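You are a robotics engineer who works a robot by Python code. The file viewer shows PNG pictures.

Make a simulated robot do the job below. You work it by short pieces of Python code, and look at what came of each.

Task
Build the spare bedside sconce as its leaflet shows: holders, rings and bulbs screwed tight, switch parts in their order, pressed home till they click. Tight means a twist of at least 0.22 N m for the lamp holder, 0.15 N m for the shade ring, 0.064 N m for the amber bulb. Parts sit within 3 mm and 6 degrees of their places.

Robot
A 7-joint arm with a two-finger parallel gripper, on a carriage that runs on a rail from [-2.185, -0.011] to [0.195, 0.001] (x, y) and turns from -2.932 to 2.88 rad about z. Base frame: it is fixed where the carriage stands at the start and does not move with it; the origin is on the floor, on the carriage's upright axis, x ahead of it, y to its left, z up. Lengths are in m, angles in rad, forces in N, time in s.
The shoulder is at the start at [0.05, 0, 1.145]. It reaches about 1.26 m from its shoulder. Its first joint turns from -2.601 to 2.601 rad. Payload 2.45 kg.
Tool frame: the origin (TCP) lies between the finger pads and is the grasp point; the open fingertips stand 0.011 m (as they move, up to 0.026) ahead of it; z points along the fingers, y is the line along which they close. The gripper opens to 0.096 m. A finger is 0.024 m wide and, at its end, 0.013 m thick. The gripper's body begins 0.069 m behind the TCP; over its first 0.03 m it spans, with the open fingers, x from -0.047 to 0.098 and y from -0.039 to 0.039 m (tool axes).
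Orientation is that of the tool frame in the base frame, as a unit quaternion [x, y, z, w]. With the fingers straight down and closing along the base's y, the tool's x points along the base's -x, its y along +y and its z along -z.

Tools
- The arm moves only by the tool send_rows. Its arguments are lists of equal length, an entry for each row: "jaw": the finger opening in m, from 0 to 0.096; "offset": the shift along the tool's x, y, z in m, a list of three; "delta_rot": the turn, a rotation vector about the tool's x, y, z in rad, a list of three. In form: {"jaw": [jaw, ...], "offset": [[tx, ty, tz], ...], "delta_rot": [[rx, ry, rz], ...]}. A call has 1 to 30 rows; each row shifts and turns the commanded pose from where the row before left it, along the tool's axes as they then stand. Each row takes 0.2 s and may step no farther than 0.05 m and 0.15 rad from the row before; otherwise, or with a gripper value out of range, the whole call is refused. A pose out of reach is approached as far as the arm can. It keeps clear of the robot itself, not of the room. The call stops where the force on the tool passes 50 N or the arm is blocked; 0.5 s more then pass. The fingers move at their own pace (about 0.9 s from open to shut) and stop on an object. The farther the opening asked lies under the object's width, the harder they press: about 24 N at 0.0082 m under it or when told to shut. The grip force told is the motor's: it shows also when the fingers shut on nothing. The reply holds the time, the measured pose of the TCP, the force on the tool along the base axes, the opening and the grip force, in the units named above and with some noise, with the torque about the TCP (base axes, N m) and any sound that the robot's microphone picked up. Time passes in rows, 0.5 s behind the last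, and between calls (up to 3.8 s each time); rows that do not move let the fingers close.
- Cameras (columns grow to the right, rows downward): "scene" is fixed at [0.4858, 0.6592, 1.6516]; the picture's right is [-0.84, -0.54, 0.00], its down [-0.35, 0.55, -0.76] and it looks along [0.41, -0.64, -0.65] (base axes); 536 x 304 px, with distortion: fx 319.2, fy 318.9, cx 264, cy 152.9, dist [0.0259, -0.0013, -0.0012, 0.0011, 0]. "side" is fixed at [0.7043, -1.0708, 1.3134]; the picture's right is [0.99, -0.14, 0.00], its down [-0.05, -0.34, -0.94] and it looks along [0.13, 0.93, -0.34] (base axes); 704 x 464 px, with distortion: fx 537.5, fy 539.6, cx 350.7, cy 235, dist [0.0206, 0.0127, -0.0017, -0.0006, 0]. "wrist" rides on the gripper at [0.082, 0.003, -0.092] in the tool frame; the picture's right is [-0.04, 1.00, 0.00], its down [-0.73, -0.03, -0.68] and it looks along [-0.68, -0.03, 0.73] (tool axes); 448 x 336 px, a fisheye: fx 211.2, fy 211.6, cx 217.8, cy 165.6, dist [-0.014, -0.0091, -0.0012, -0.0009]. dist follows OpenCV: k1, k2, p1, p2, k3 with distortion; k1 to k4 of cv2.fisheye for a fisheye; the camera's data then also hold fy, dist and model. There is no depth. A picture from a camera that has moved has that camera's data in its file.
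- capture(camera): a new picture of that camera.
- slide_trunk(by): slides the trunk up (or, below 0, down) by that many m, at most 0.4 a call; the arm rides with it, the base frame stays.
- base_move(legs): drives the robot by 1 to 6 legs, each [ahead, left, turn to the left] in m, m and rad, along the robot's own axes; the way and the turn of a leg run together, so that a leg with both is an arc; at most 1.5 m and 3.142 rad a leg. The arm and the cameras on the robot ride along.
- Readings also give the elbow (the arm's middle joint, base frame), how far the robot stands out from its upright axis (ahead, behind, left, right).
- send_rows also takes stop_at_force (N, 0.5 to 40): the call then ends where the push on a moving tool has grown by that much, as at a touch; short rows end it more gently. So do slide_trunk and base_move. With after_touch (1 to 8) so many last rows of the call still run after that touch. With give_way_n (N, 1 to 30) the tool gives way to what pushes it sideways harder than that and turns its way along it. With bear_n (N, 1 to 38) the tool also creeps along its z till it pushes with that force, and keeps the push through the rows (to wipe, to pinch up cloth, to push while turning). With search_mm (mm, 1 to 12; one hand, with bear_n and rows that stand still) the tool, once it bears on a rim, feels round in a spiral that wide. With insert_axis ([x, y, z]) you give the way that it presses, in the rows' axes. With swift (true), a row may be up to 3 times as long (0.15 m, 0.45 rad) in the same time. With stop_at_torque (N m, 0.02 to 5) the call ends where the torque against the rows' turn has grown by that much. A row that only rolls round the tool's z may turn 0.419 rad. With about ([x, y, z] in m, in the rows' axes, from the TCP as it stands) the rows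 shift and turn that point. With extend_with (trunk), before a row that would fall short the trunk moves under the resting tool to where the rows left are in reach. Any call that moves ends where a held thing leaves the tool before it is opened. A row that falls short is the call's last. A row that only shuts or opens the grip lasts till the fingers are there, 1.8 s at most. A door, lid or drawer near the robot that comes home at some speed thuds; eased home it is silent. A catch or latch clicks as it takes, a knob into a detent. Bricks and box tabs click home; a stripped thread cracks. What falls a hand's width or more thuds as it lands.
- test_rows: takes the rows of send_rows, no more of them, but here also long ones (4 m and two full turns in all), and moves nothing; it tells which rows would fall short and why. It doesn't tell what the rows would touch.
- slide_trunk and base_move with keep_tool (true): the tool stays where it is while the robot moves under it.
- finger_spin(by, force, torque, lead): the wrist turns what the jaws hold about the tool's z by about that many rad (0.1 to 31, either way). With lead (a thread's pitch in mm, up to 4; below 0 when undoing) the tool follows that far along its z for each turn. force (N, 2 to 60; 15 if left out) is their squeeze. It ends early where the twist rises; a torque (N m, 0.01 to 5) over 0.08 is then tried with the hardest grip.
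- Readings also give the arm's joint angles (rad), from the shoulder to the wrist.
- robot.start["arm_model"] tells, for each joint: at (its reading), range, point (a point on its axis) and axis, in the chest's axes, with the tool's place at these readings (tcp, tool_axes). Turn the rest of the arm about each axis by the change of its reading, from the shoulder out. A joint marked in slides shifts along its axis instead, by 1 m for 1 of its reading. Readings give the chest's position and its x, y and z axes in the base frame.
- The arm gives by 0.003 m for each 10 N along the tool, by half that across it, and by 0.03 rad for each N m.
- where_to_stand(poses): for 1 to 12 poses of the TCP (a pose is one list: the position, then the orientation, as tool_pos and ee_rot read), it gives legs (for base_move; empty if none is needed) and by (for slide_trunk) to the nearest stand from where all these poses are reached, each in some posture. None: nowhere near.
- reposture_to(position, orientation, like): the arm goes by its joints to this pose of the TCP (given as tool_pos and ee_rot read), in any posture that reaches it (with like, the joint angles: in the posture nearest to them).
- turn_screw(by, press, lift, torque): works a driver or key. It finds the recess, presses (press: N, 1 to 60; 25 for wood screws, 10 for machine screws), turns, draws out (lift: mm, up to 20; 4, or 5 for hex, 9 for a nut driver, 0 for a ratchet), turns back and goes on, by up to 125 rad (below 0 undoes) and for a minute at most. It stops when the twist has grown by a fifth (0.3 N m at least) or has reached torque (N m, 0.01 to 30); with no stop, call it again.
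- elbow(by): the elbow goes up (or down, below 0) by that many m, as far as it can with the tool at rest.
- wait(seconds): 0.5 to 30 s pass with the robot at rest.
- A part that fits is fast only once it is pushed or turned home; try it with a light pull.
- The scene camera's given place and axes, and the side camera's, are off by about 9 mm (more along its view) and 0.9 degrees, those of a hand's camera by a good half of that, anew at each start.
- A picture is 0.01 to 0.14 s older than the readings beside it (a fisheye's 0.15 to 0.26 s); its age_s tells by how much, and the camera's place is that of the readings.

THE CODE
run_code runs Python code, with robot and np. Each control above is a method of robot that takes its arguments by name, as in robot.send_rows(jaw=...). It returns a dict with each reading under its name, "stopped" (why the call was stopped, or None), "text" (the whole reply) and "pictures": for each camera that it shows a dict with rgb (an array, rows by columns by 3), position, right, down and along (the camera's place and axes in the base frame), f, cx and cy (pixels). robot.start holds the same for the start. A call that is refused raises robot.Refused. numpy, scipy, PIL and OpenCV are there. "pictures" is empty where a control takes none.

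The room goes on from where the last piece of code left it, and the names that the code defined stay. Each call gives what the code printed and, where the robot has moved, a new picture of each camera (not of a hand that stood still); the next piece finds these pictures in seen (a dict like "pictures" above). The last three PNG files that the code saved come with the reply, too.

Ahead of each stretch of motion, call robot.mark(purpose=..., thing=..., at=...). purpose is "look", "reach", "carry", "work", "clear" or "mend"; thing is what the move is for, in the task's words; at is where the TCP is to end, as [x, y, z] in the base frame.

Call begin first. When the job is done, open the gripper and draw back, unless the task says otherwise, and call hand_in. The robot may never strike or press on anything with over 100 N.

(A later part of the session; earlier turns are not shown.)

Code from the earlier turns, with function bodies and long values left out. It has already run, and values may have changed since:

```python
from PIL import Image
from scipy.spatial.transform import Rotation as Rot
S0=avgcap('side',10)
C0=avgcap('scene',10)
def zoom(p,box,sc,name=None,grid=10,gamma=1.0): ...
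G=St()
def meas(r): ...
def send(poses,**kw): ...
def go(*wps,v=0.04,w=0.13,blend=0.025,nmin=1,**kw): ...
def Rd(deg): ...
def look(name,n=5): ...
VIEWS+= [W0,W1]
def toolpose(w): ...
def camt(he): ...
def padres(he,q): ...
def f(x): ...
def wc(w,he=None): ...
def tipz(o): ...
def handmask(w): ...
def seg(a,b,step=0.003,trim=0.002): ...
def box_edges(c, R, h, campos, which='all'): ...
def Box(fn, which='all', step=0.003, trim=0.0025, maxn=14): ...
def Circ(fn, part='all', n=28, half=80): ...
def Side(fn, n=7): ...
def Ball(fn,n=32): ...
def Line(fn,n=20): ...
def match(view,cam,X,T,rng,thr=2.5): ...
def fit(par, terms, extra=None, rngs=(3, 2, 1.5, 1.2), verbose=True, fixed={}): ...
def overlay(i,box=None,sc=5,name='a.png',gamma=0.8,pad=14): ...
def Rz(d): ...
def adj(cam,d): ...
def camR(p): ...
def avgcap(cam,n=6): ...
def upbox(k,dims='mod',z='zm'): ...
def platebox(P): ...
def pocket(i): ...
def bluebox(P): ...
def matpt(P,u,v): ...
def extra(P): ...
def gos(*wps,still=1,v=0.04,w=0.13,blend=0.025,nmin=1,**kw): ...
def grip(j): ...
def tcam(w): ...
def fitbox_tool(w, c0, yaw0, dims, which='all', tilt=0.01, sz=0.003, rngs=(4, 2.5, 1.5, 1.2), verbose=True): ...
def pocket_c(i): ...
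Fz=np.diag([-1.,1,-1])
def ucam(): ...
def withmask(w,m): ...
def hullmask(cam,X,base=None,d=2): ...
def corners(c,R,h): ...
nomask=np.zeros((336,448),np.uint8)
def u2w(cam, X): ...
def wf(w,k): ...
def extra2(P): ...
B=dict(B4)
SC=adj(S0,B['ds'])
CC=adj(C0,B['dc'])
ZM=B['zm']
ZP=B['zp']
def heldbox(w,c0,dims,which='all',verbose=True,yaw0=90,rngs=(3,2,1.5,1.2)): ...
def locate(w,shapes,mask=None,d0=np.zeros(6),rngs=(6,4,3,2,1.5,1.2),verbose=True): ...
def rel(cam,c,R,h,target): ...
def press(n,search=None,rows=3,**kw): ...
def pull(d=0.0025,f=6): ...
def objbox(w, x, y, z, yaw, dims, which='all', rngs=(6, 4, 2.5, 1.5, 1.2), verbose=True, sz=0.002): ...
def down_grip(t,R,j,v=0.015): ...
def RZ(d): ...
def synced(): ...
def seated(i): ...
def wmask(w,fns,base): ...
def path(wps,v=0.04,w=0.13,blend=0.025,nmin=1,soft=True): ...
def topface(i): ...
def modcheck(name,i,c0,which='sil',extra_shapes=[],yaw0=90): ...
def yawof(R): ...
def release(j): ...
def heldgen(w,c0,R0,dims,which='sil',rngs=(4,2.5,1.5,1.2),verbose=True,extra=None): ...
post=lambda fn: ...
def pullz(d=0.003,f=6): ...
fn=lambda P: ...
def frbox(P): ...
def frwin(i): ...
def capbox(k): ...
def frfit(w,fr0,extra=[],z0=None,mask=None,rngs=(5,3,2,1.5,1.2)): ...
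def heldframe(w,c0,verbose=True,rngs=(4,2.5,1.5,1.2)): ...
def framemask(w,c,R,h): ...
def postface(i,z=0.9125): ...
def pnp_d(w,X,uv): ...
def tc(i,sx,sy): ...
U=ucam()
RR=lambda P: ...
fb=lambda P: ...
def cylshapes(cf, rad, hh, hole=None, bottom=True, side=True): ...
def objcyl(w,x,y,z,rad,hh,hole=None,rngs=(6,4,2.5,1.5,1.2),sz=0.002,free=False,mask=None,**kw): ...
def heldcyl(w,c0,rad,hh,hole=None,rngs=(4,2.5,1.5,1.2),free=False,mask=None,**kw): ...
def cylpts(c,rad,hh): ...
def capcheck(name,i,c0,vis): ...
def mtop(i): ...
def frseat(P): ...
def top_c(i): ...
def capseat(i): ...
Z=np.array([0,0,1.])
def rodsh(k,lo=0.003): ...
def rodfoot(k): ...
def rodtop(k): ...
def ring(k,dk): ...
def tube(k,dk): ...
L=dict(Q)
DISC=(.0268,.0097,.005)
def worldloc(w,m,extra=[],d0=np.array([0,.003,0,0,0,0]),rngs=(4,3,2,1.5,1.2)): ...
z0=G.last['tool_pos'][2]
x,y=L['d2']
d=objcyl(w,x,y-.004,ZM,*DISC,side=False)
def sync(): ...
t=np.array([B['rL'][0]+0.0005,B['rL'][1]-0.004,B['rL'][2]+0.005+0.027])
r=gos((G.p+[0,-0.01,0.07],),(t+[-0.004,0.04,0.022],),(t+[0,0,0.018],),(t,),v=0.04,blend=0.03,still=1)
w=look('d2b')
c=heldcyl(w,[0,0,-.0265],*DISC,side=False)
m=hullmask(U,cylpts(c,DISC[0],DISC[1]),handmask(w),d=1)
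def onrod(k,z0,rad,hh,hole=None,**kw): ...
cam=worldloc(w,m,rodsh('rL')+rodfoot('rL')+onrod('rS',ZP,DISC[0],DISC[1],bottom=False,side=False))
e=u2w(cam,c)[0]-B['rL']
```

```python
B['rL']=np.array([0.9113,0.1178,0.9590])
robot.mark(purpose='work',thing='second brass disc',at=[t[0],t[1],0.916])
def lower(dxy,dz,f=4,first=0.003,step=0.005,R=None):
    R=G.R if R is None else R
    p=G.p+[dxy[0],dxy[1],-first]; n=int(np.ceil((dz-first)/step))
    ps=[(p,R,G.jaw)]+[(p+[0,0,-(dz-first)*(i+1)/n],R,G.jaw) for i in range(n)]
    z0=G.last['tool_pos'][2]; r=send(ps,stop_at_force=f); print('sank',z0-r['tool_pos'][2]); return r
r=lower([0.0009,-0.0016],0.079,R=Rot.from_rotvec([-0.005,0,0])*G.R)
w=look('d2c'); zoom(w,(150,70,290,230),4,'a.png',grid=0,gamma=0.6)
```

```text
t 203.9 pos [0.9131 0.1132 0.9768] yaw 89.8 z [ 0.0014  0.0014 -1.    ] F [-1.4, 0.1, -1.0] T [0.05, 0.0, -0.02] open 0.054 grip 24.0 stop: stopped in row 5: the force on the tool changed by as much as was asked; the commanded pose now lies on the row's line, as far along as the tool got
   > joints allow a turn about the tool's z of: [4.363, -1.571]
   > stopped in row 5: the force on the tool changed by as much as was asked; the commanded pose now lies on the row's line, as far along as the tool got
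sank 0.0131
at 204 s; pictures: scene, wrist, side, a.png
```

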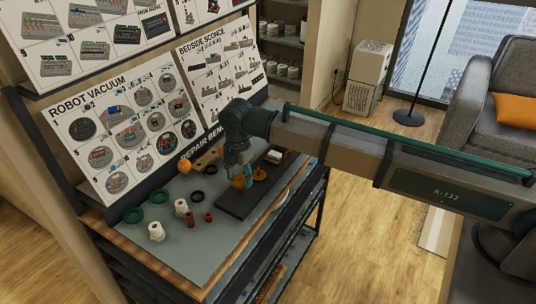

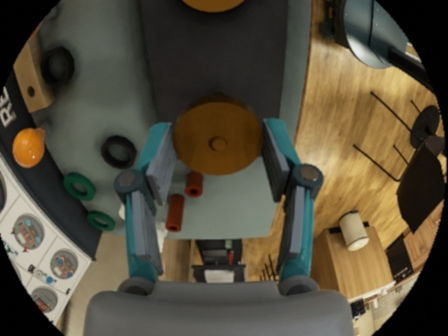

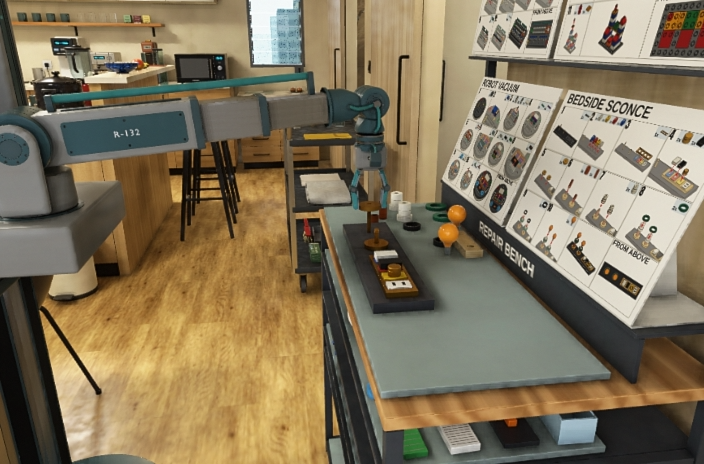

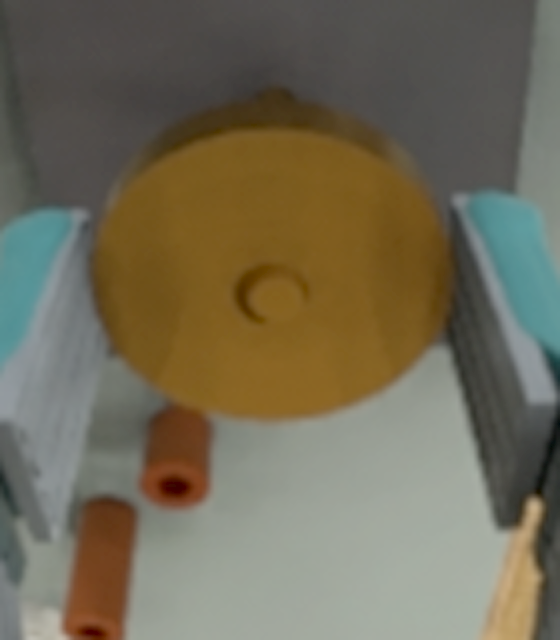

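```python
def lower(dxy,dz,f=6,first=0.003,step=0.005,R=None,gw=None):
    R=G.R if R is None else R
    p=G.p+[dxy[0],dxy[1],-first]; n=int(np.ceil((dz-first)/step))
    ps=[(p,R,G.jaw)]+[(p+[0,0,-(dz-first)*(i+1)/n],R,G.jaw) for i in range(n)]
    kw=dict(stop_at_force=f)
    if gw: kw['give_way_n']=gw
    z0=G.last['tool_pos'][2]; r=send(ps,**kw); print('sank',z0-r['tool_pos'][2]); return r
r=lower([-0.0004,0.0003],0.064,f=7,gw=2,first=0.005)
w=look('d2d'); zoom(w,(150,70,290,230),3,'a.png',grid=0,gamma=0.6)
```

```text
t 207.2 pos [0.9141 0.1137 0.9171] yaw 89.8 z [ 0.0014  0.0014 -1.    ] F [0.2, -0.7, 1.3] T [0.05, 0.03, 0.03] open 0.054 grip 23.8 stop: stopped in row 13: the force on the tool changed by as much as was asked; the commanded pose now lies on the row's line, as far along as the tool got
   > joints allow a turn about the tool's z of: [4.363, -1.571]
   > stopped in row 13: the force on the tool changed by as much as was asked; the commanded pose now lies on the row's line, as far along as the tool got
sank 0.059699999999999975
at 207 s; pictures: scene, wrist, side, a.png
```

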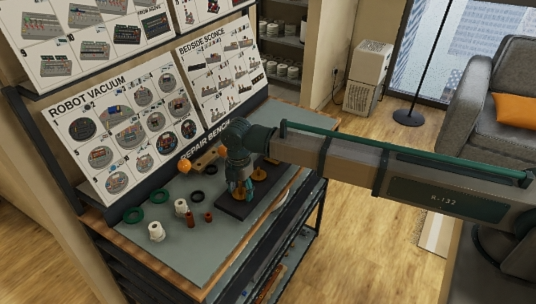

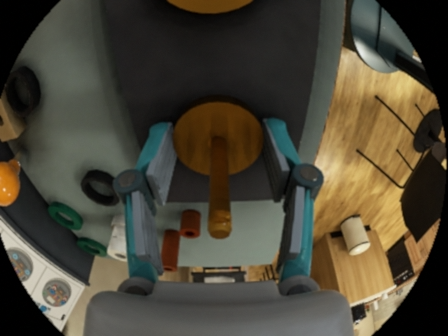

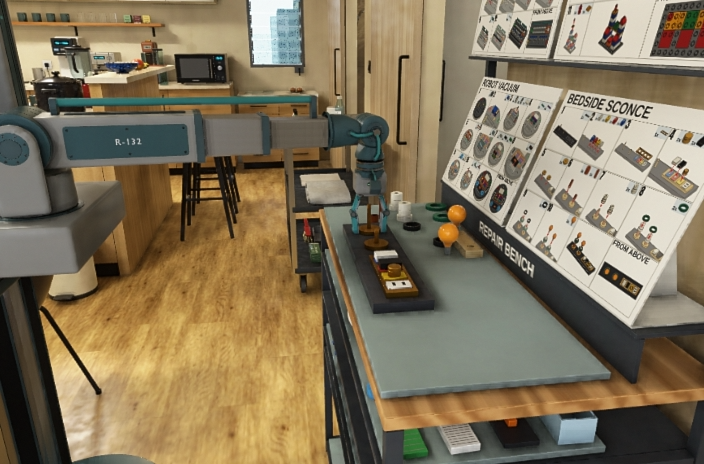

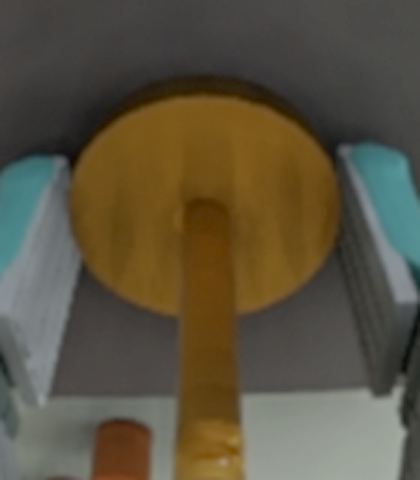

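```python
cam=worldloc(w,hullmask(U,cylpts(c,DISC[0],DISC[1]),handmask(w),d=1),onrod('rS',ZP,DISC[0],DISC[1],bottom=False,side=False)); print('disc foot',u2w(cam,c))
robot.mark(purpose='clear',thing='second brass disc',at=list(G.p+[0,0.03,0.03]))
r=release(0.066); sync()
x,y=0.947,0.2375
robot.mark(purpose='reach',thing='short sleeve',at=[x,y,0.904])
r=gos((G.p+[0,0.005,0.025],Rd(90)),(G.p+[0,0.045,0.035],),([x,y-0.012,0.955],Rd(90),0.036),([x+0.001,y-0.005,0.932],),still=1,blend=0.02,v=0.035)
w=look('sSa'); d=objcyl(w,x,y-.005,ZM,.010,.0228,.005,free=True); overlay(0,sc=6)
```

```text
d [-0.001   0.0016 -0.0012  0.0092 -0.0026 -0.0009] +- [0.0005 0.0003 0.0005 0.0035 0.0044 0.0028]
med|e| [(0.12, 35)]
disc foot [[0.9123 0.1168 0.8904]]
t 208.1 pos [0.9141 0.1137 0.9171] yaw 89.8 z [ 0.0014  0.0014 -1.    ] F [0.7, -0.4, 0.1] T [-0.02, 0.02, -0.04] open 0.0659 grip 0.0 stop: None
   > mean force: [-0.03, -0.1, 0.05]
   > joints allow a turn about the tool's z of: [4.363, -1.571]
t 210.4 pos [0.9461 0.2323 0.9319] yaw 89.8 z [ 0.0014  0.0014 -1.    ] F [0.2, 0.1, -0.7] T [-0.02, -0.01, -0.02] open 0.036 grip 0.1 stop: None
   > joints allow a turn about the tool's z of: [4.189, -1.745]
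foot - tcp [  1.1  -1.  -61.8] r,h,ri [10.7 23.7  5.2] foot [0.9467 0.2318 0.8698]
at 210 s; pictures: scene, wrist, side, a.png
```

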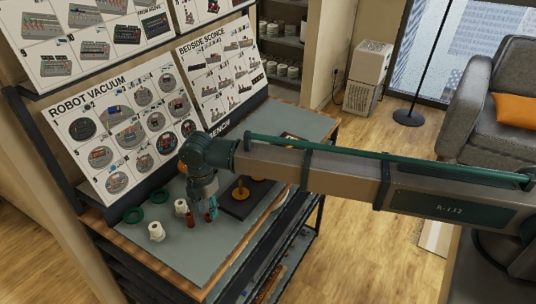

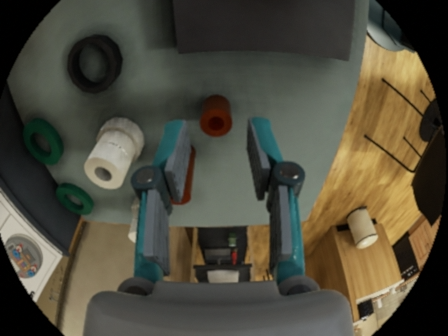

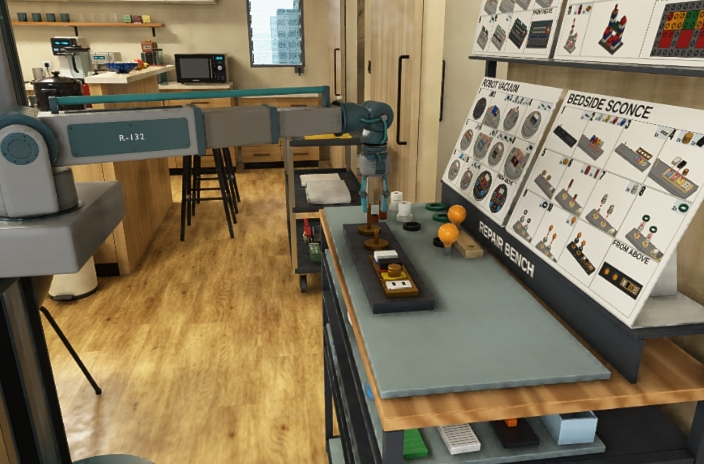

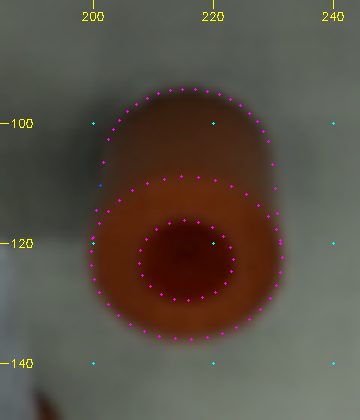

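```python
SLS=(.0106,.0237,.0052)
r=down_grip(G.p+[d[0],d[1],d[2]+0.035],G.R,0.010)
assert 0.018<r['opening']<0.024
t=np.array([B['rS'][0]+0.0005,B['rS'][1]-0.0040,B['rS'][2]+0.005+0.034])
robot.mark(purpose='carry',thing='short sleeve',at=[t[0],t[1],0.933])
r=gos((G.p+[0,-0.003,0.075],),([0.935,0.16,1.012],),([0.917,0.04,1.012],),(t+[0,0,0.02],),(t,),v=0.04,blend=0.03,still=1)
w=look('sSb'); c=heldcyl(w,[0,0,-.034],*SLS,mask=nomask); overlay(0,(185,85,250,170),5,'a.png')
m=hullmask(U,cylpts(c,SLS[0],SLS[1]),handmask(w),d=1)
ZD=ZP+DISC[1]
cam=worldloc(w,m,rodsh('rL',.012)+rodtop('rL')+onrod('rS',ZP,DISC[0],DISC[1],side=False)+onrod('rL',ZP,DISC[0],DISC[1],side=False)); overlay(0,(150,0,290,260),3,'b.png',gamma=.6)
e=u2w(cam,c)[0]-B['rS']; print('foot-rod top',e*1e3,'axis',u2w(cam,c+Z)[0]-u2w(cam,c)[0])
```

```text
t 212.4 pos [0.9474 0.2317 0.9055] yaw 89.8 z [ 0.0014  0.0014 -1.    ] F [-0.4, -1.4, -0.1] T [0.04, -0.01, -0.04] open 0.022 grip 23.9 stop: None
   > joints allow a turn about the tool's z of: [4.189, -1.745]
t 215.4 pos [0.9098 0.0128 0.972 ] yaw 89.8 z [ 0.0014  0.0014 -1.    ] F [0.4, 1.2, -0.6] T [-0.01, 0.02, -0.02] open 0.022 grip 24.2 stop: None
   > joints allow a turn about the tool's z of: [4.538, -1.396]
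held foot [ -1.3   0.1 -32.3] r,h,ri [10.6 23.7  5.2]
d [-0.0003  0.0036  0.      0.0043  0.0003  0.0005] +- [0.0007 0.0003 0.0004 0.0022 0.004  0.0016]
med|e| [(0.28, 126)]
foot-rod top [-1.828  -1.6296  7.8964] axis [-0.0023 -0.0045  1.    ]
at 215 s; pictures: scene, wrist, side, a.png, b.png
```

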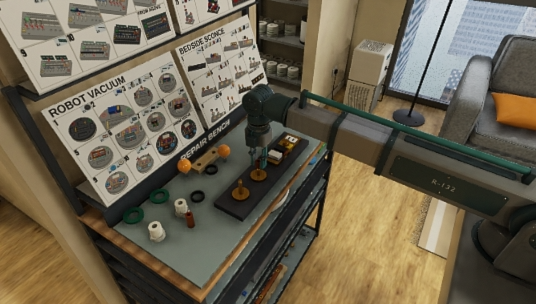

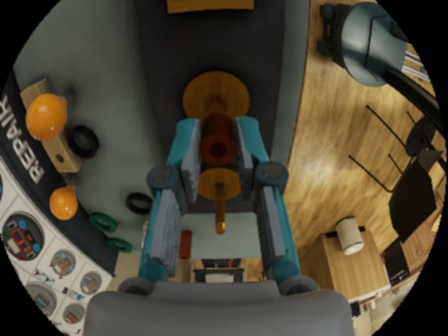

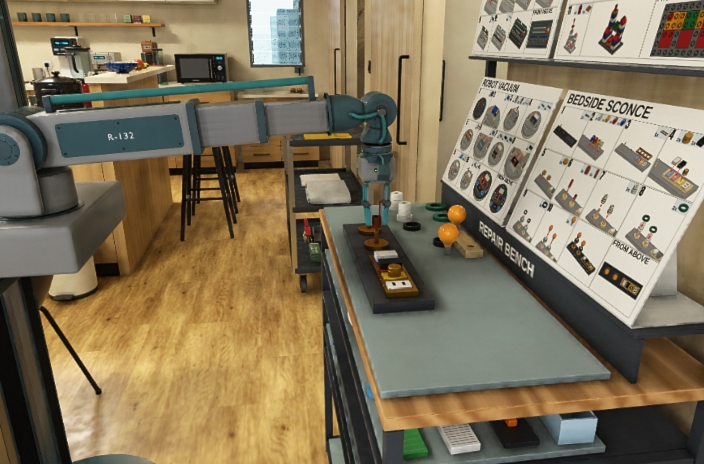

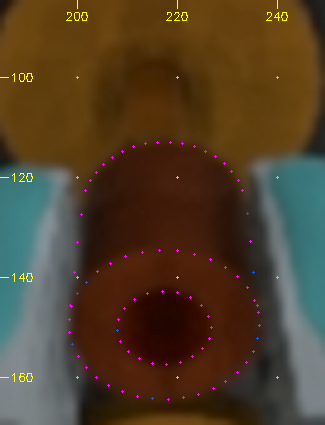

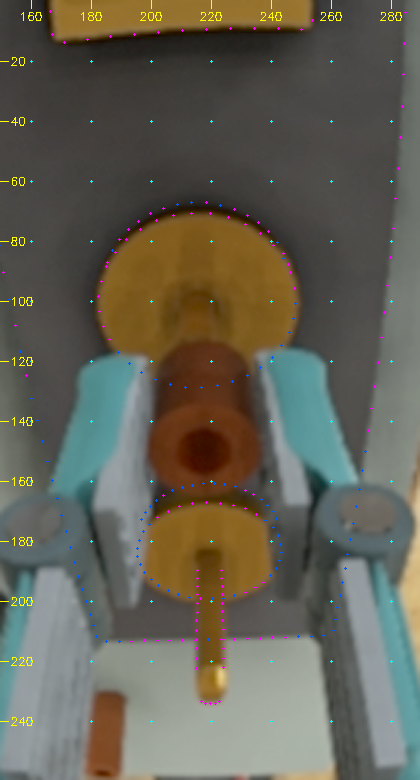

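```python
robot.mark(purpose='work',thing='short sleeve',at=[t[0],t[1],0.934])
r=lower([0.0016,0.0003],0.043,f=6,gw=2,first=0.002)
w=look('sSc'); zoom(w,(160,80,280,200),4,'a.png',grid=0,gamma=0.6)
```

```text
t 218.1 pos [0.9125 0.0143 0.9347] yaw 89.8 z [ 0.0014  0.0014 -1.    ] F [-0.6, 0.7, -0.2] T [-0.01, -0.01, -0.01] open 0.022 grip 23.8 stop: stopped in row 10: the force on the tool changed by as much as was asked; the commanded pose now lies on the row's line, as far along as the tool got
   > joints allow a turn about the tool's z of: [4.538, -1.396]
   > stopped in row 10: the force on the tool changed by as much as was asked; the commanded pose now lies on the row's line, as far along as the tool got
sank 0.0373
at 218 s; pictures: scene, wrist, side, a.png
```

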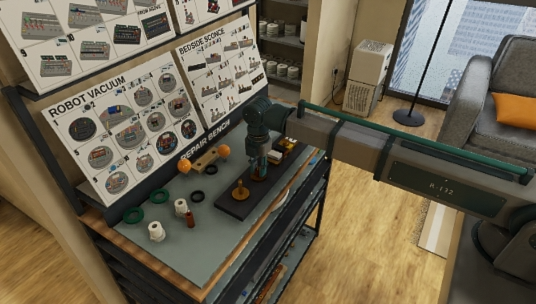

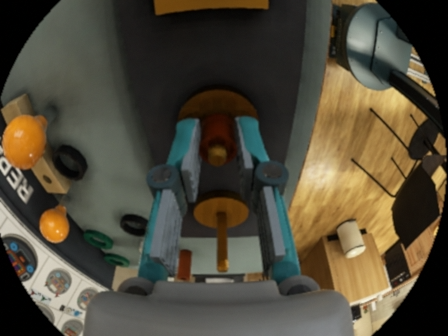

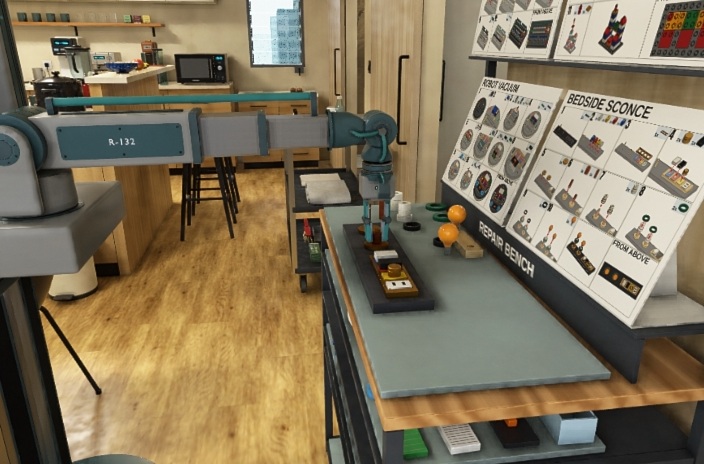

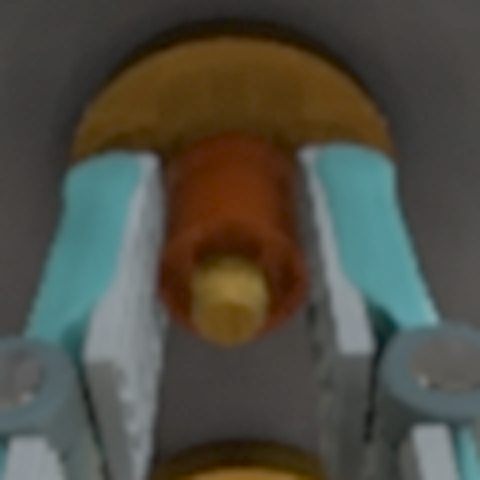

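```python
robot.mark(purpose='clear',thing='short sleeve',at=list(G.p+[0,0,0.06]))
r=release(0.034); sync()
x,y=L['sL']
robot.mark(purpose='reach',thing='long sleeve',at=[x,y,0.924])
r=gos((G.p+[0,0,0.07],Rd(90)),([0.935,0.15,1.008],),([x,y-0.012,0.99],),([x,y-0.006,0.958],),still=1,blend=0.035)
w=look('sLa'); d=objcyl(w,x,y-.006,ZM,.0107,.050,.0052,free=True,sz=0.001); overlay(0,sc=6)
```

```text
t 218.8 pos [0.9124 0.0143 0.9347] yaw 89.8 z [ 0.0014  0.0014 -1.    ] F [-0.3, 0.0, 0.3] T [-0.02, 0.02, -0.01] open 0.0341 grip 0.1 stop: None
   > mean force: [-0.08, 0.04, 0.21]
   > joints allow a turn about the tool's z of: [4.538, -1.396]
t 222.0 pos [0.9761 0.274  0.9577] yaw 89.8 z [ 0.0014  0.0014 -1.    ] F [0.0, 0.5, 0.0] T [0.01, 0.01, 0.01] open 0.0341 grip 0.1 stop: None
   > joints allow a turn about the tool's z of: [4.189, -1.745]
foot - tcp [  2.2   0.6 -88.6] r,h,ri [10.6 49.8  5.3] foot [0.9777 0.2746 0.8695]
at 222 s; pictures: scene, wrist, side, a.png
```

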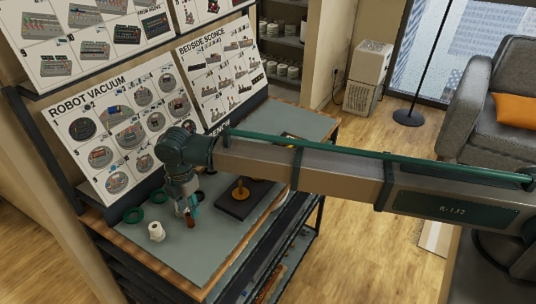

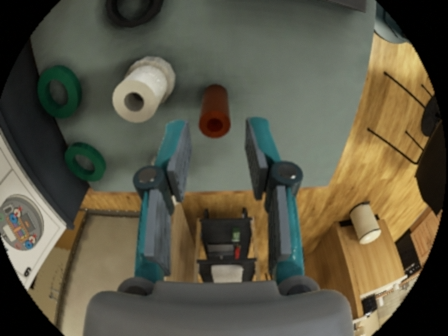

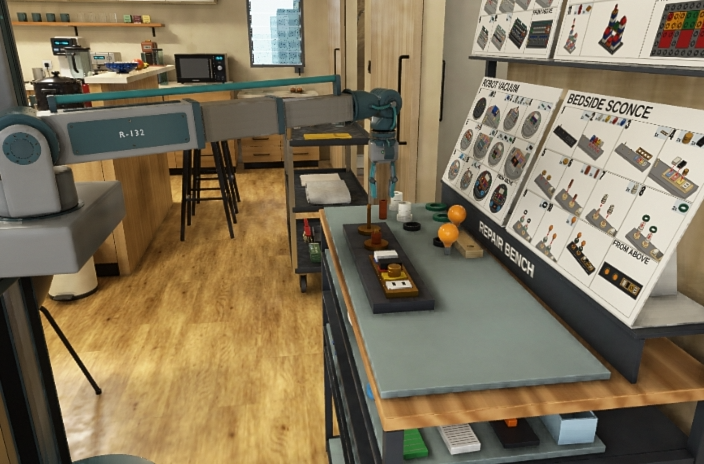

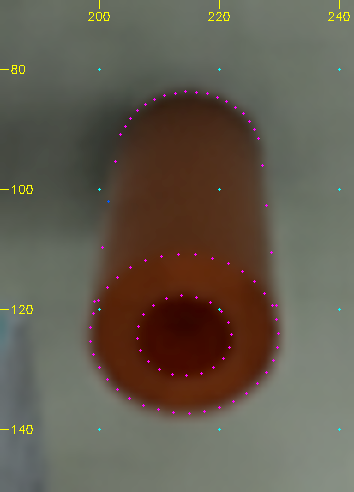

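```python
SLL=(.0106,.0498,.0053)
r=down_grip(G.p+[d[0],d[1],d[2]+0.054],G.R,0.010)
assert 0.018<r['opening']<0.024
zf=ZM-(r['tool_pos'][2]+G.p[2])/2; print('zf',zf)
t=np.array([B['rL'][0]+0.002,B['rL'][1]-0.0040,B['rL'][2]+0.006-zf])
robot.mark(purpose='carry',thing='long sleeve',at=[t[0],t[1],0.953])
r=gos((G.p+[0,-0.003,0.07],),(t+[0.012,0.03,0.018],),(t+[0,0,0.016],),(t,),v=0.04,blend=0.03,still=1)
def heldcyl2(w,zf,dims,rngs=(4,2.5,1.5,1.2),mask=None,sz=.0005,**kw):
    U=ucam(); v=w if mask is None else withmask(w,mask); rad,hh,hole=dims
    P=fit(dict(c=([0,0,zf],[.003,.0007,sz]),r=(rad,.001),ri=(hole or 0.,.001)),[(v,lambda P:U,cylshapes(lambda P:P['c'],lambda P:P['r'],lambda P:hh,(lambda P:P['ri']) if hole else None,**kw))],rngs=rngs,verbose=False)
    print('held foot',np.round(P['c']*1e3,1),'r,ri',np.round([P['r']*1e3,P['ri']*1e3],1)); return P['c']
w=look('sLb'); c=heldcyl2(w,zf,SLL,mask=nomask); overlay(0,(185,75,250,175),5,'a.png')
m=hullmask(U,cylpts(c,SLL[0],SLL[1]),handmask(w),d=1)
cam=worldloc(w,m,onrod('rS',ZP,DISC[0],DISC[1],side=False)+onrod('rL',ZP,DISC[0],DISC[1],side=False)+ring('k1','kd')[:1]+ring('k2','kd')[:1] if False else onrod('rS',ZP,DISC[0],DISC[1],side=False)+onrod('rL',ZP,DISC[0],DISC[1],side=False)); overlay(0,(150,0,290,160),5,'b.png',gamma=.6)
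e=u2w(cam,c)[0]-B['rL']; print('foot-rod top',e*1e3,'axis',u2w(cam,c+Z)[0]-u2w(cam,c)[0])
```

```text
t 223.9 pos [0.9795 0.2748 0.922 ] yaw 89.8 z [ 0.0014  0.0014 -1.    ] F [-1.2, 0.4, 0.0] T [-0.02, 0.0, 0.0] open 0.0205 grip 23.2 stop: None
   > joints allow a turn about the tool's z of: [4.189, -1.745]
zf -0.05317035034440676
t 226.7 pos [0.9129 0.1125 1.017 ] yaw 89.8 z [ 0.0014  0.0014 -1.    ] F [-0.4, -0.4, -1.3] T [-0.02, 0.02, 0.0] open 0.0205 grip 23.3 stop: None
   > joints allow a turn about the tool's z of: [4.363, -1.571]
held foot [  0.7  -0.1 -52.8] r,ri [10.9  5.4]
d [-0.0014  0.0024  0.0004 -0.0016 -0.0014  0.0021] +- [0.0013 0.0012 0.0005 0.0057 0.0059 0.0022]
med|e| [(0.19, 87)]
foot-rod top [-0.3254 -0.9664  6.9375] axis [-0.0027  0.0012  1.    ]
at 227 s; pictures: scene, wrist, side, a.png, b.png
```

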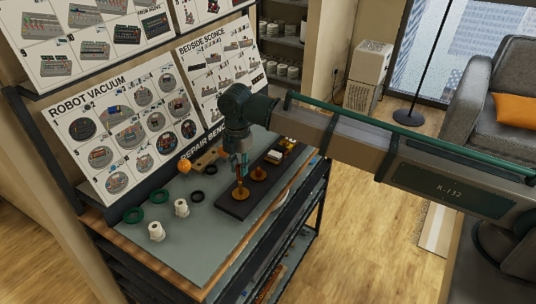

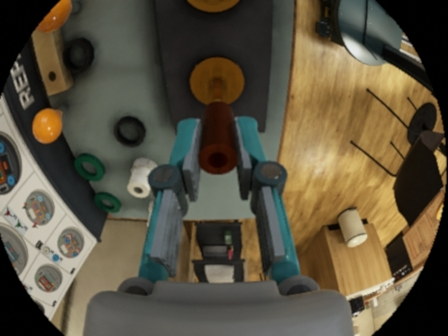

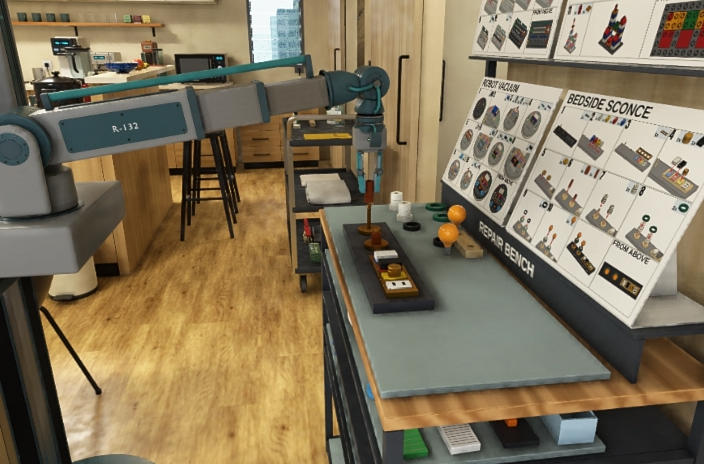

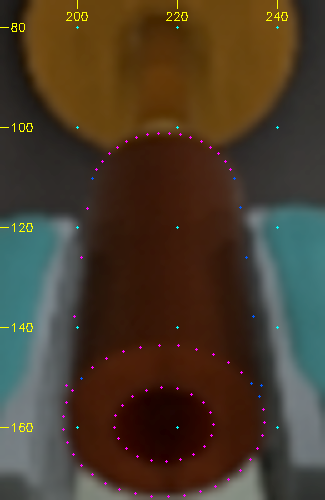

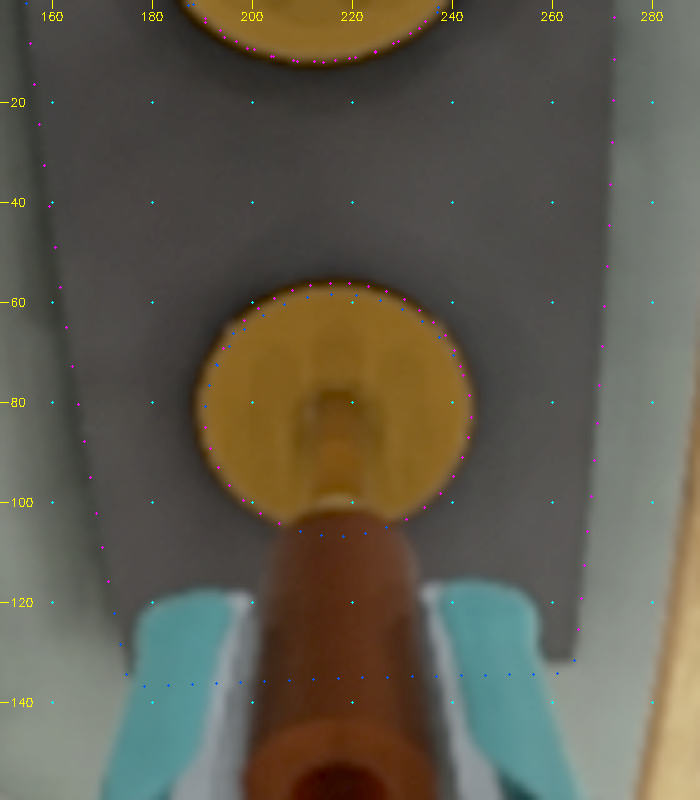

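```python
def disctop(k): return [Circ(lambda P:([P[k][0],P[k][1],ZD],DISC[0]),n=48)]
cam=locate(w,[Box(platebox,step=0.004,trim=0.002,maxn=70)]+disctop('rS')+disctop('rL'),m,d0=w['d']+[0,.002,0,0,0,0],rngs=(2.5,2,1.5,1.2)); overlay(0,(150,0,290,160),4,'b.png',gamma=.6)
e=u2w(cam,c)[0]-B['rL']; print('foot-rod top',e*1e3,'axis',u2w(cam,c+Z)[0]-u2w(cam,c)[0])
assert np.abs(e[:2]).max()<0.003
robot.mark(purpose='work',thing='long sleeve',at=[t[0],t[1],0.952])
r=lower([-e[0]+0.0003,-e[1]],0.070,f=6,gw=2,first=0.003)
w=look('sLc'); zoom(w,(160,80,280,200),4,'a.png',grid=0,gamma=0.6)
```

```text
d [-0.0015  0.0026  0.0006 -0.0017 -0.0023  0.0026] +- [0.0013 0.0012 0.0005 0.0057 0.0058 0.0022]
med|e| [(0.14, 80)]
foot-rod top [-0.3754 -0.7332  7.1457] axis [-0.0036  0.0012  1.    ]
t 230.4 pos [0.9122 0.1136 0.9525] yaw 89.8 z [ 0.0014  0.0014 -1.    ] F [-0.2, 0.3, 1.2] T [-0.01, -0.02, -0.01] open 0.0205 grip 22.4 stop: stopped in row 15: the force on the tool changed by as much as was asked; the commanded pose now lies on the row's line, as far along as the tool got
   > joints allow a turn about the tool's z of: [4.363, -1.571]
   > stopped in row 15: the force on the tool changed by as much as was asked; the commanded pose now lies on the row's line, as far along as the tool got
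sank 0.06449999999999989
at 230 s; pictures: scene, wrist, side, b.png, a.png
```

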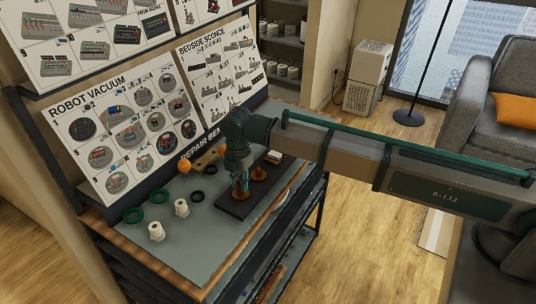

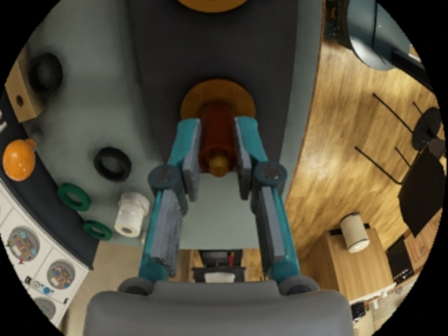

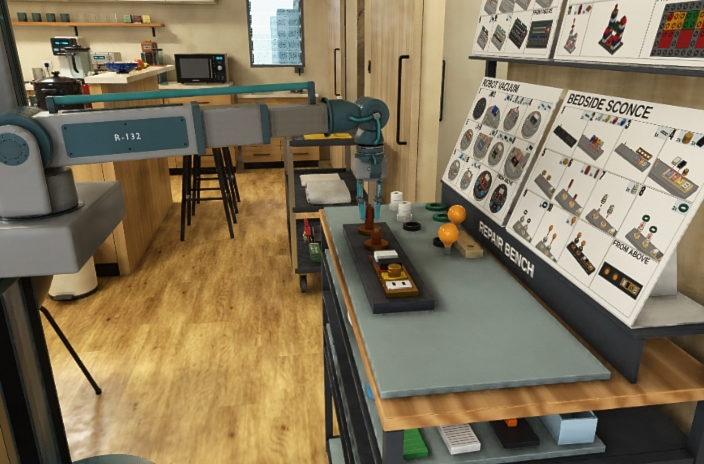

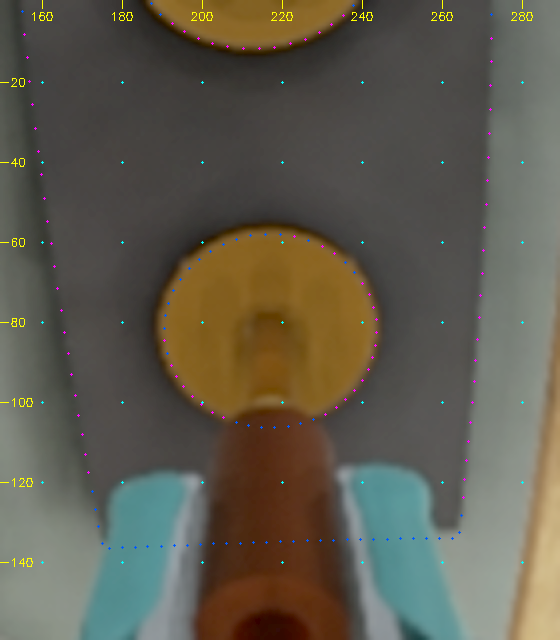

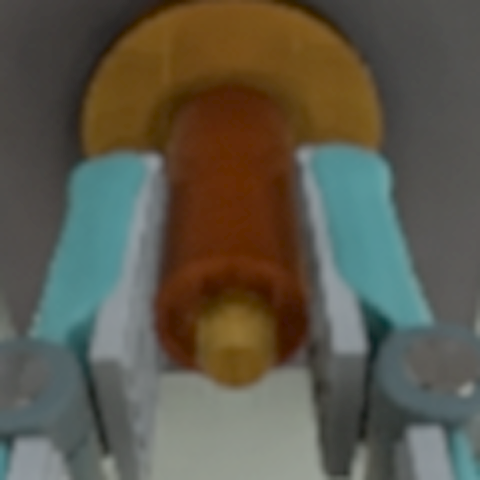

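```python
V={v['name']:v for v in VIEWS}
a=zoom(V['sLa'],(100,45,190,135),5,None,gamma=1.0); b=zoom(V['sSa'],(70,105,160,195),5,None,gamma=1.0); c_=zoom(V['d2a'],(5,100,95,190),5,None,gamma=1.0)
Image.fromarray(np.hstack([a,b,c_])).save('a.png')
def holder(k): 
    cf=lambda P:np.array([P[k][0],P[k][1],ZM])
    return [Circ(lambda P:(cf(P)+Z*P['hd'][1],P['hd'][0]),n=36),Circ(lambda P:(cf(P)+Z*P['hd'][1],P['hd'][2]),n=16),Side(lambda P:(cf(P)+Z*.026,cf(P)+Z*P['hd'][1],P['hd'][0]),n=5),Circ(lambda P:(cf(P),P['hd'][3]),'near',n=36,half=80),Side(lambda P:(cf(P),cf(P)+Z*.012,P['hd'][3]),n=3)]
Q=fit(dict(h1=([1.0313,.2593],.002),h2=([1.032,.3593],.002),hd=([.016,.048,.0062,.019],.002),a=([0,.005,0,0,0,0],[.002]*3+[.002]*3),b=([0,.005,0,0,0,0],[.002]*3+[.002]*3)),[(S0,lambda P:SC,holder('h1')+holder('h2')),(C0,lambda P:CC,holder('h1')+holder('h2')),(V['sLa'],lambda P:adj(wc(V['sLa']),P['a']),holder('h1')+tube('sL','sLd')+ring('g1','gd')),(V['sSa'],lambda P:adj(wc(V['sSa']),P['b']),holder('h1')+ring('k1','kd')[:2]+ring('g1','gd'))],fixed=L,rngs=(3,2,1.5,1.2))
L.update({k:Q[k] for k in ('h1','h2','hd')})
a=overlay(2,(100,45,190,135),5,None,gamma=1); b=overlay(3,(70,105,160,195),5,None,gamma=1); c_=overlay(0,(380,185,425,230),10,None,gamma=1); Image.fromarray(np.hstack([a,b,c_])).save('b.png')
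```

```text
h1 [1.0328 0.259 ] +- [0.0001 0.0001]
h2 [1.0328 0.3591] +- [0.0002 0.0002]
hd [0.0166 0.0472 0.0072 0.0208] +- [0.0001 0.0002 0.0001 0.0001]
a [ 0.0006  0.005   0.0014  0.0004 -0.0004 -0.0007] +- [0.0002 0.0003 0.0003 0.0017 0.0014 0.0011]
b [ 0.0003  0.0049  0.0007  0.0002 -0.0016 -0.0006] +- [0.0002 0.0003 0.0004 0.0017 0.0013 0.0013]
med|e| [(0.27, 157), (0.16, 159), (0.17, 199), (0.15, 179)]
at 230 s; pictures: a.png, b.png
```

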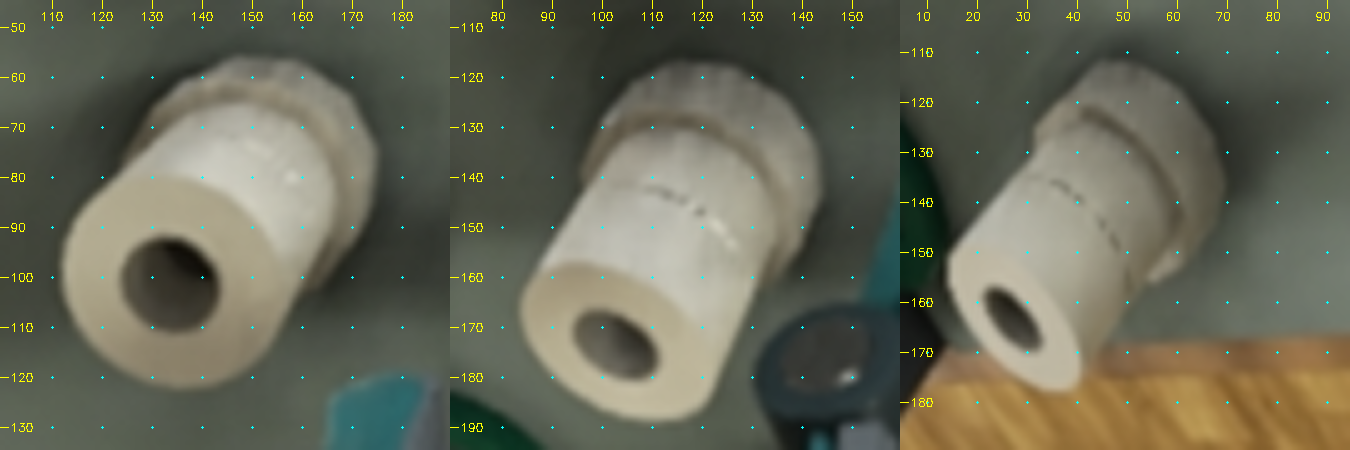

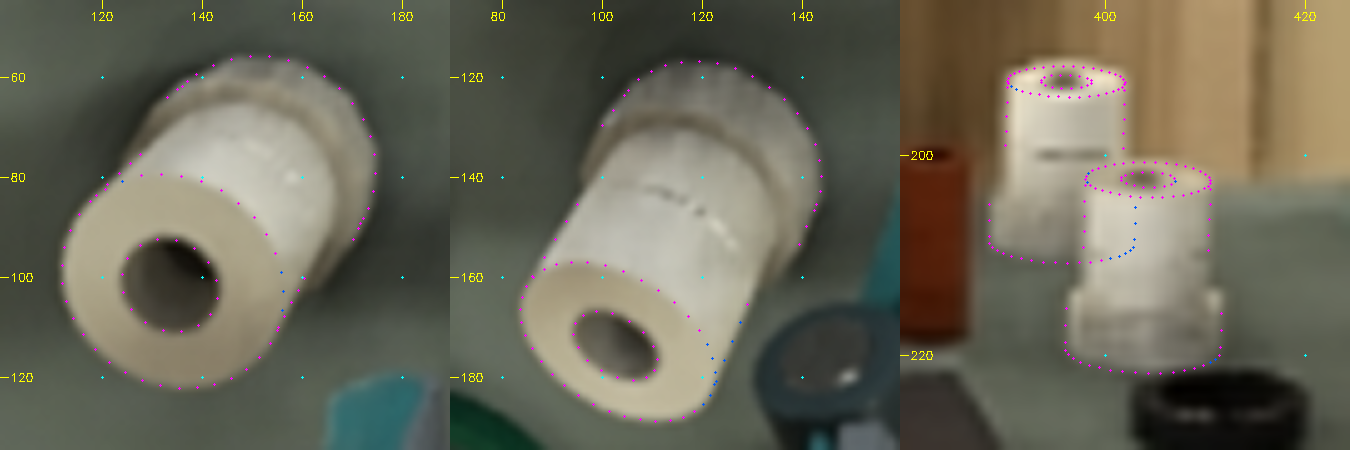

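```python
robot.mark(purpose='clear',thing='long sleeve',at=list(G.p+[0,0.03,0.03]))
r=release(0.036); sync()
x,y=L['h1']; HD=np.array(L['hd'])
robot.mark(purpose='reach',thing='lamp holder',at=[x,y,0.918])
r=gos((G.p+[0,0.004,0.045],Rd(90)),([x-0.012,y-0.02,0.99],Rd(90),0.048),([x+0.001,y-0.005,0.955],),still=1,blend=0.025)
def holdsh(cf,rr=lambda P:HD[0]):
    return [Circ(lambda P:(cf(P)+Z*HD[1],rr(P)),n=40),Circ(lambda P:(cf(P)+Z*HD[1],HD[2]),n=20),Side(lambda P:(cf(P)+Z*.026,cf(P)+Z*HD[1],rr(P)),n=5),Circ(lambda P:(cf(P),HD[3]),'near',n=30,half=60)]
def objholder(w,x,y):
    cam=wc(w); P=fit(dict(c=([x,y,ZM],[.004,.004,.001]),r=(HD[0],.0005)),[(w,lambda P:cam,holdsh(lambda P:P['c'],lambda P:P['r']))],rngs=(6,4,2.5,1.5,1.2),verbose=False)
    p,R=toolpose(w); print('foot - tcp',np.round((P['c']-p)*1e3,1),P['r'],P['c']); return P['c']-p
w=look('h1a'); d=objholder(w,x,y-.005); overlay(0,sc=5)
```

```text
t 231.2 pos [0.9121 0.1136 0.9525] yaw 89.8 z [ 0.0042  0.0014 -1.    ] F [-0.8, -0.8, 0.5] T [-0.01, 0.0, -0.02] open 0.0354 grip 0.0 stop: None
   > mean force: [-0.24, -0.09, 0.22]
   > joints allow a turn about the tool's z of: [4.363, -1.571]
t 233.8 pos [1.0327 0.2548 0.9548] yaw 89.8 z [ 0.0014  0.0014 -1.    ] F [-0.2, -0.2, 1.0] T [0.01, -0.01, 0.01] open 0.0477 grip 0.0 stop: None
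   > joints allow a turn about the tool's z of: [4.189, -1.745]
foot - tcp [ -0.7  -0.7 -85.7] 0.01651877229017109 [1.0325 0.2533 0.869 ]
at 234 s; pictures: scene, wrist, side, a.png
```

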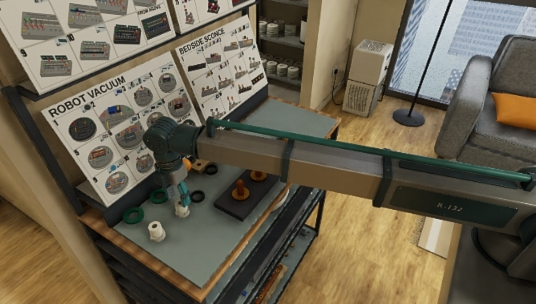

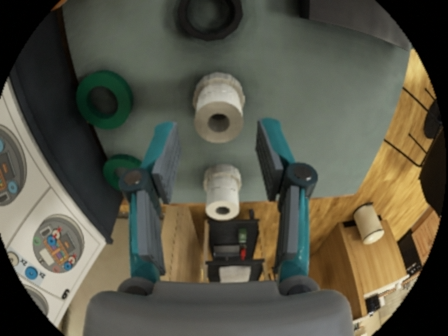

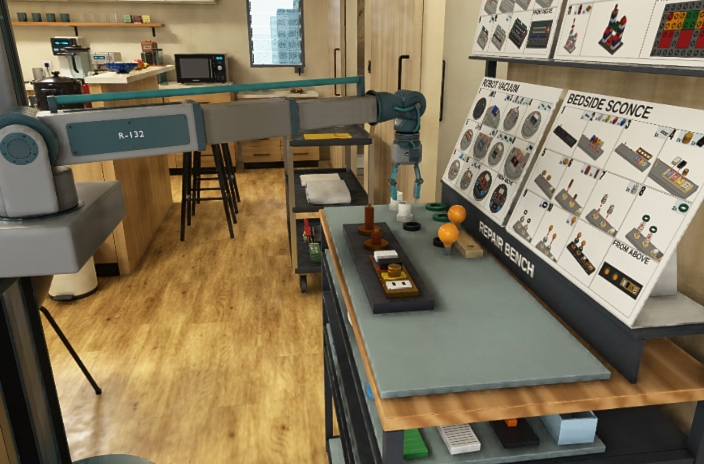

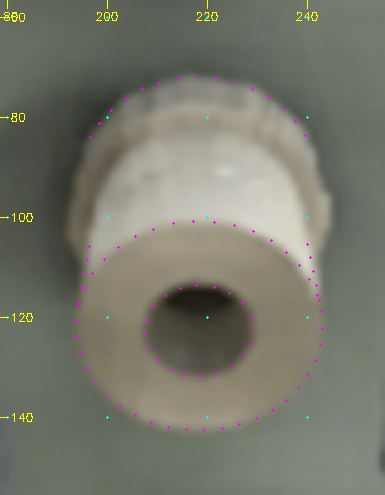

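```python
r=gos((G.p+[d[0],d[1],d[2]+0.0505],),v=0.018,still=0)
def heldholder(w,zf,sz=.0007,mask=None):
    U=ucam(); v=w if mask is None else withmask(w,mask)
    P=fit(dict(c=([0,0,zf],[.003,.003,sz]),r=(HD[0],.0003)),[(v,lambda P:U,holdsh(lambda P:P['c'],lambda P:P['r']))],rngs=(4,2.5,1.5,1.2),verbose=False)
    print('holder foot in hand',np.round(P['c']*1e3,1),round(P['r']*1e3,1)); return P['c']
def u2d(c): return G.R.apply(Fz@np.array([c[0],c[1],0]))
w=look('h1b'); c=heldholder(w,-0.0505)
p=G.p+u2d(c); r=send([(p,G.R,0.020)])
assert 0.030<r['opening']<0.036
w=look('h1c'); c=heldholder(w,c[2]); overlay(0,sc=4)
```

```text
t 235.2 pos [1.0334 0.2535 0.9202] yaw 89.8 z [ 0.0014  0.0014 -1.    ] F [-0.6, 0.1, 0.8] T [0.0, 0.0, 0.01] open 0.0477 grip 0.0 stop: None
   > joints allow a turn about the tool's z of: [4.189, -1.745]
holder foot in hand [ -0.5   0.8 -50.4] 16.5
t 236.0 pos [1.0327 0.2533 0.9177] yaw 89.8 z [ 0.0014  0.0014 -1.    ] F [0.2, 1.1, 0.6] T [0.01, 0.02, -0.02] open 0.0327 grip 23.7 stop: None
   > joints allow a turn about the tool's z of: [4.189, -1.745]
holder foot in hand [  0.6  -0.  -48.4] 16.6
at 236 s; pictures: scene, wrist, side, a.png
```

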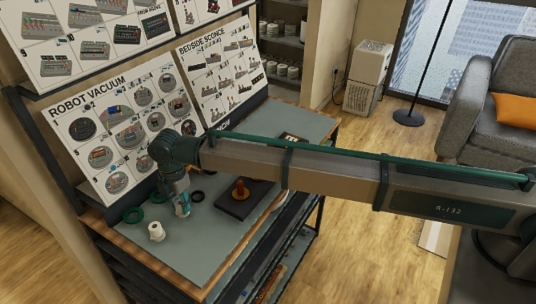

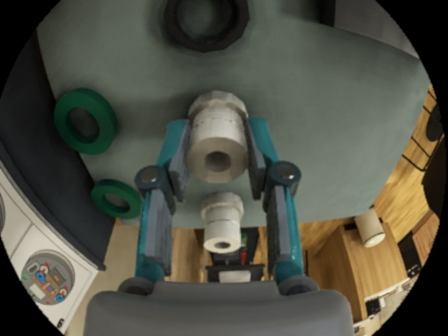

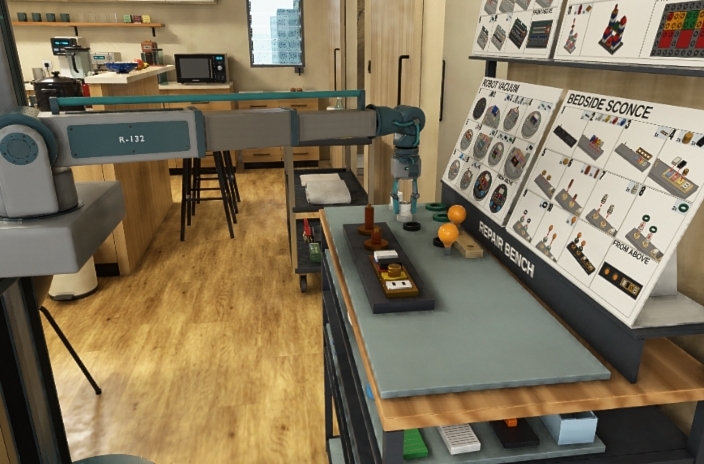

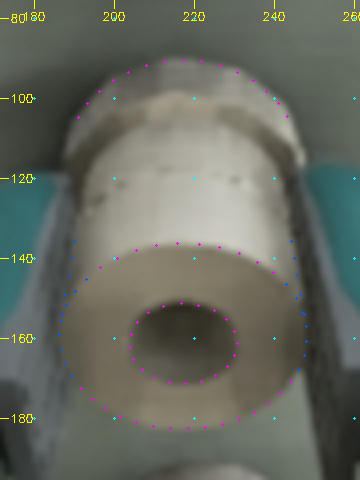

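```python
zf=c[2]
t=np.array([B['rS'][0]+0.0012,B['rS'][1]-0.0042,B['rS'][2]+0.005-zf])
robot.mark(purpose='carry',thing='lamp holder',at=[t[0],t[1],0.981])
r=gos((G.p+[-0.003,-0.003,0.07],),([0.975,0.11,1.022],),(t+[0.003,0.003,0.025],),(t,),v=0.04,blend=0.03,still=1)
w=look('h1d'); c=heldholder(w,zf,sz=.0004)
def holderpts(c): return np.vstack([cylpts(c,HD[3],.017),cylpts(c,HD[0],HD[1])])
m=hullmask(U,holderpts(c),handmask(w),d=1)
B['pld']=np.array([B['pld'][0],0.4415]); B['pl']=np.array([B['pl'][0],B['pl'][1]-0.0008,B['pl'][2]])
cam=worldloc(w,m,disctop('rS')+disctop('rL')+[Side(lambda P:([P['rL'][0],P['rL'][1],ZD+.005],[P['rL'][0],P['rL'][1],ZD+.05],.0107),n=8)]); overlay(0,(150,0,290,260),3,'b.png',gamma=.6)
e=u2w(cam,c)[0]-B['rS']; print('foot-rod top',e*1e3,'axis',u2w(cam,c+Z)[0]-u2w(cam,c)[0])
```

```text
t 239.4 pos [0.9121 0.0137 0.9868] yaw 89.9 z [-0.0042 -0.0014 -1.    ] F [-0.3, -0.6, -0.2] T [-0.02, 0.04, 0.01] open 0.0327 grip 23.9 stop: None
   > joints allow a turn about the tool's z of: [4.538, -1.396]
holder foot in hand [ -0.   -0.  -47.6] 16.5
d [ 0.0012  0.0051 -0.0023 -0.0007  0.0065  0.0013] +- [0.0009 0.0004 0.0005 0.0025 0.0048 0.0017]
med|e| [(0.27, 107)]
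foot-rod top [0.9223 0.4533 4.6223] axis [0.0112 0.0014 0.9999]
at 239 s; pictures: scene, wrist, side, b.png
```

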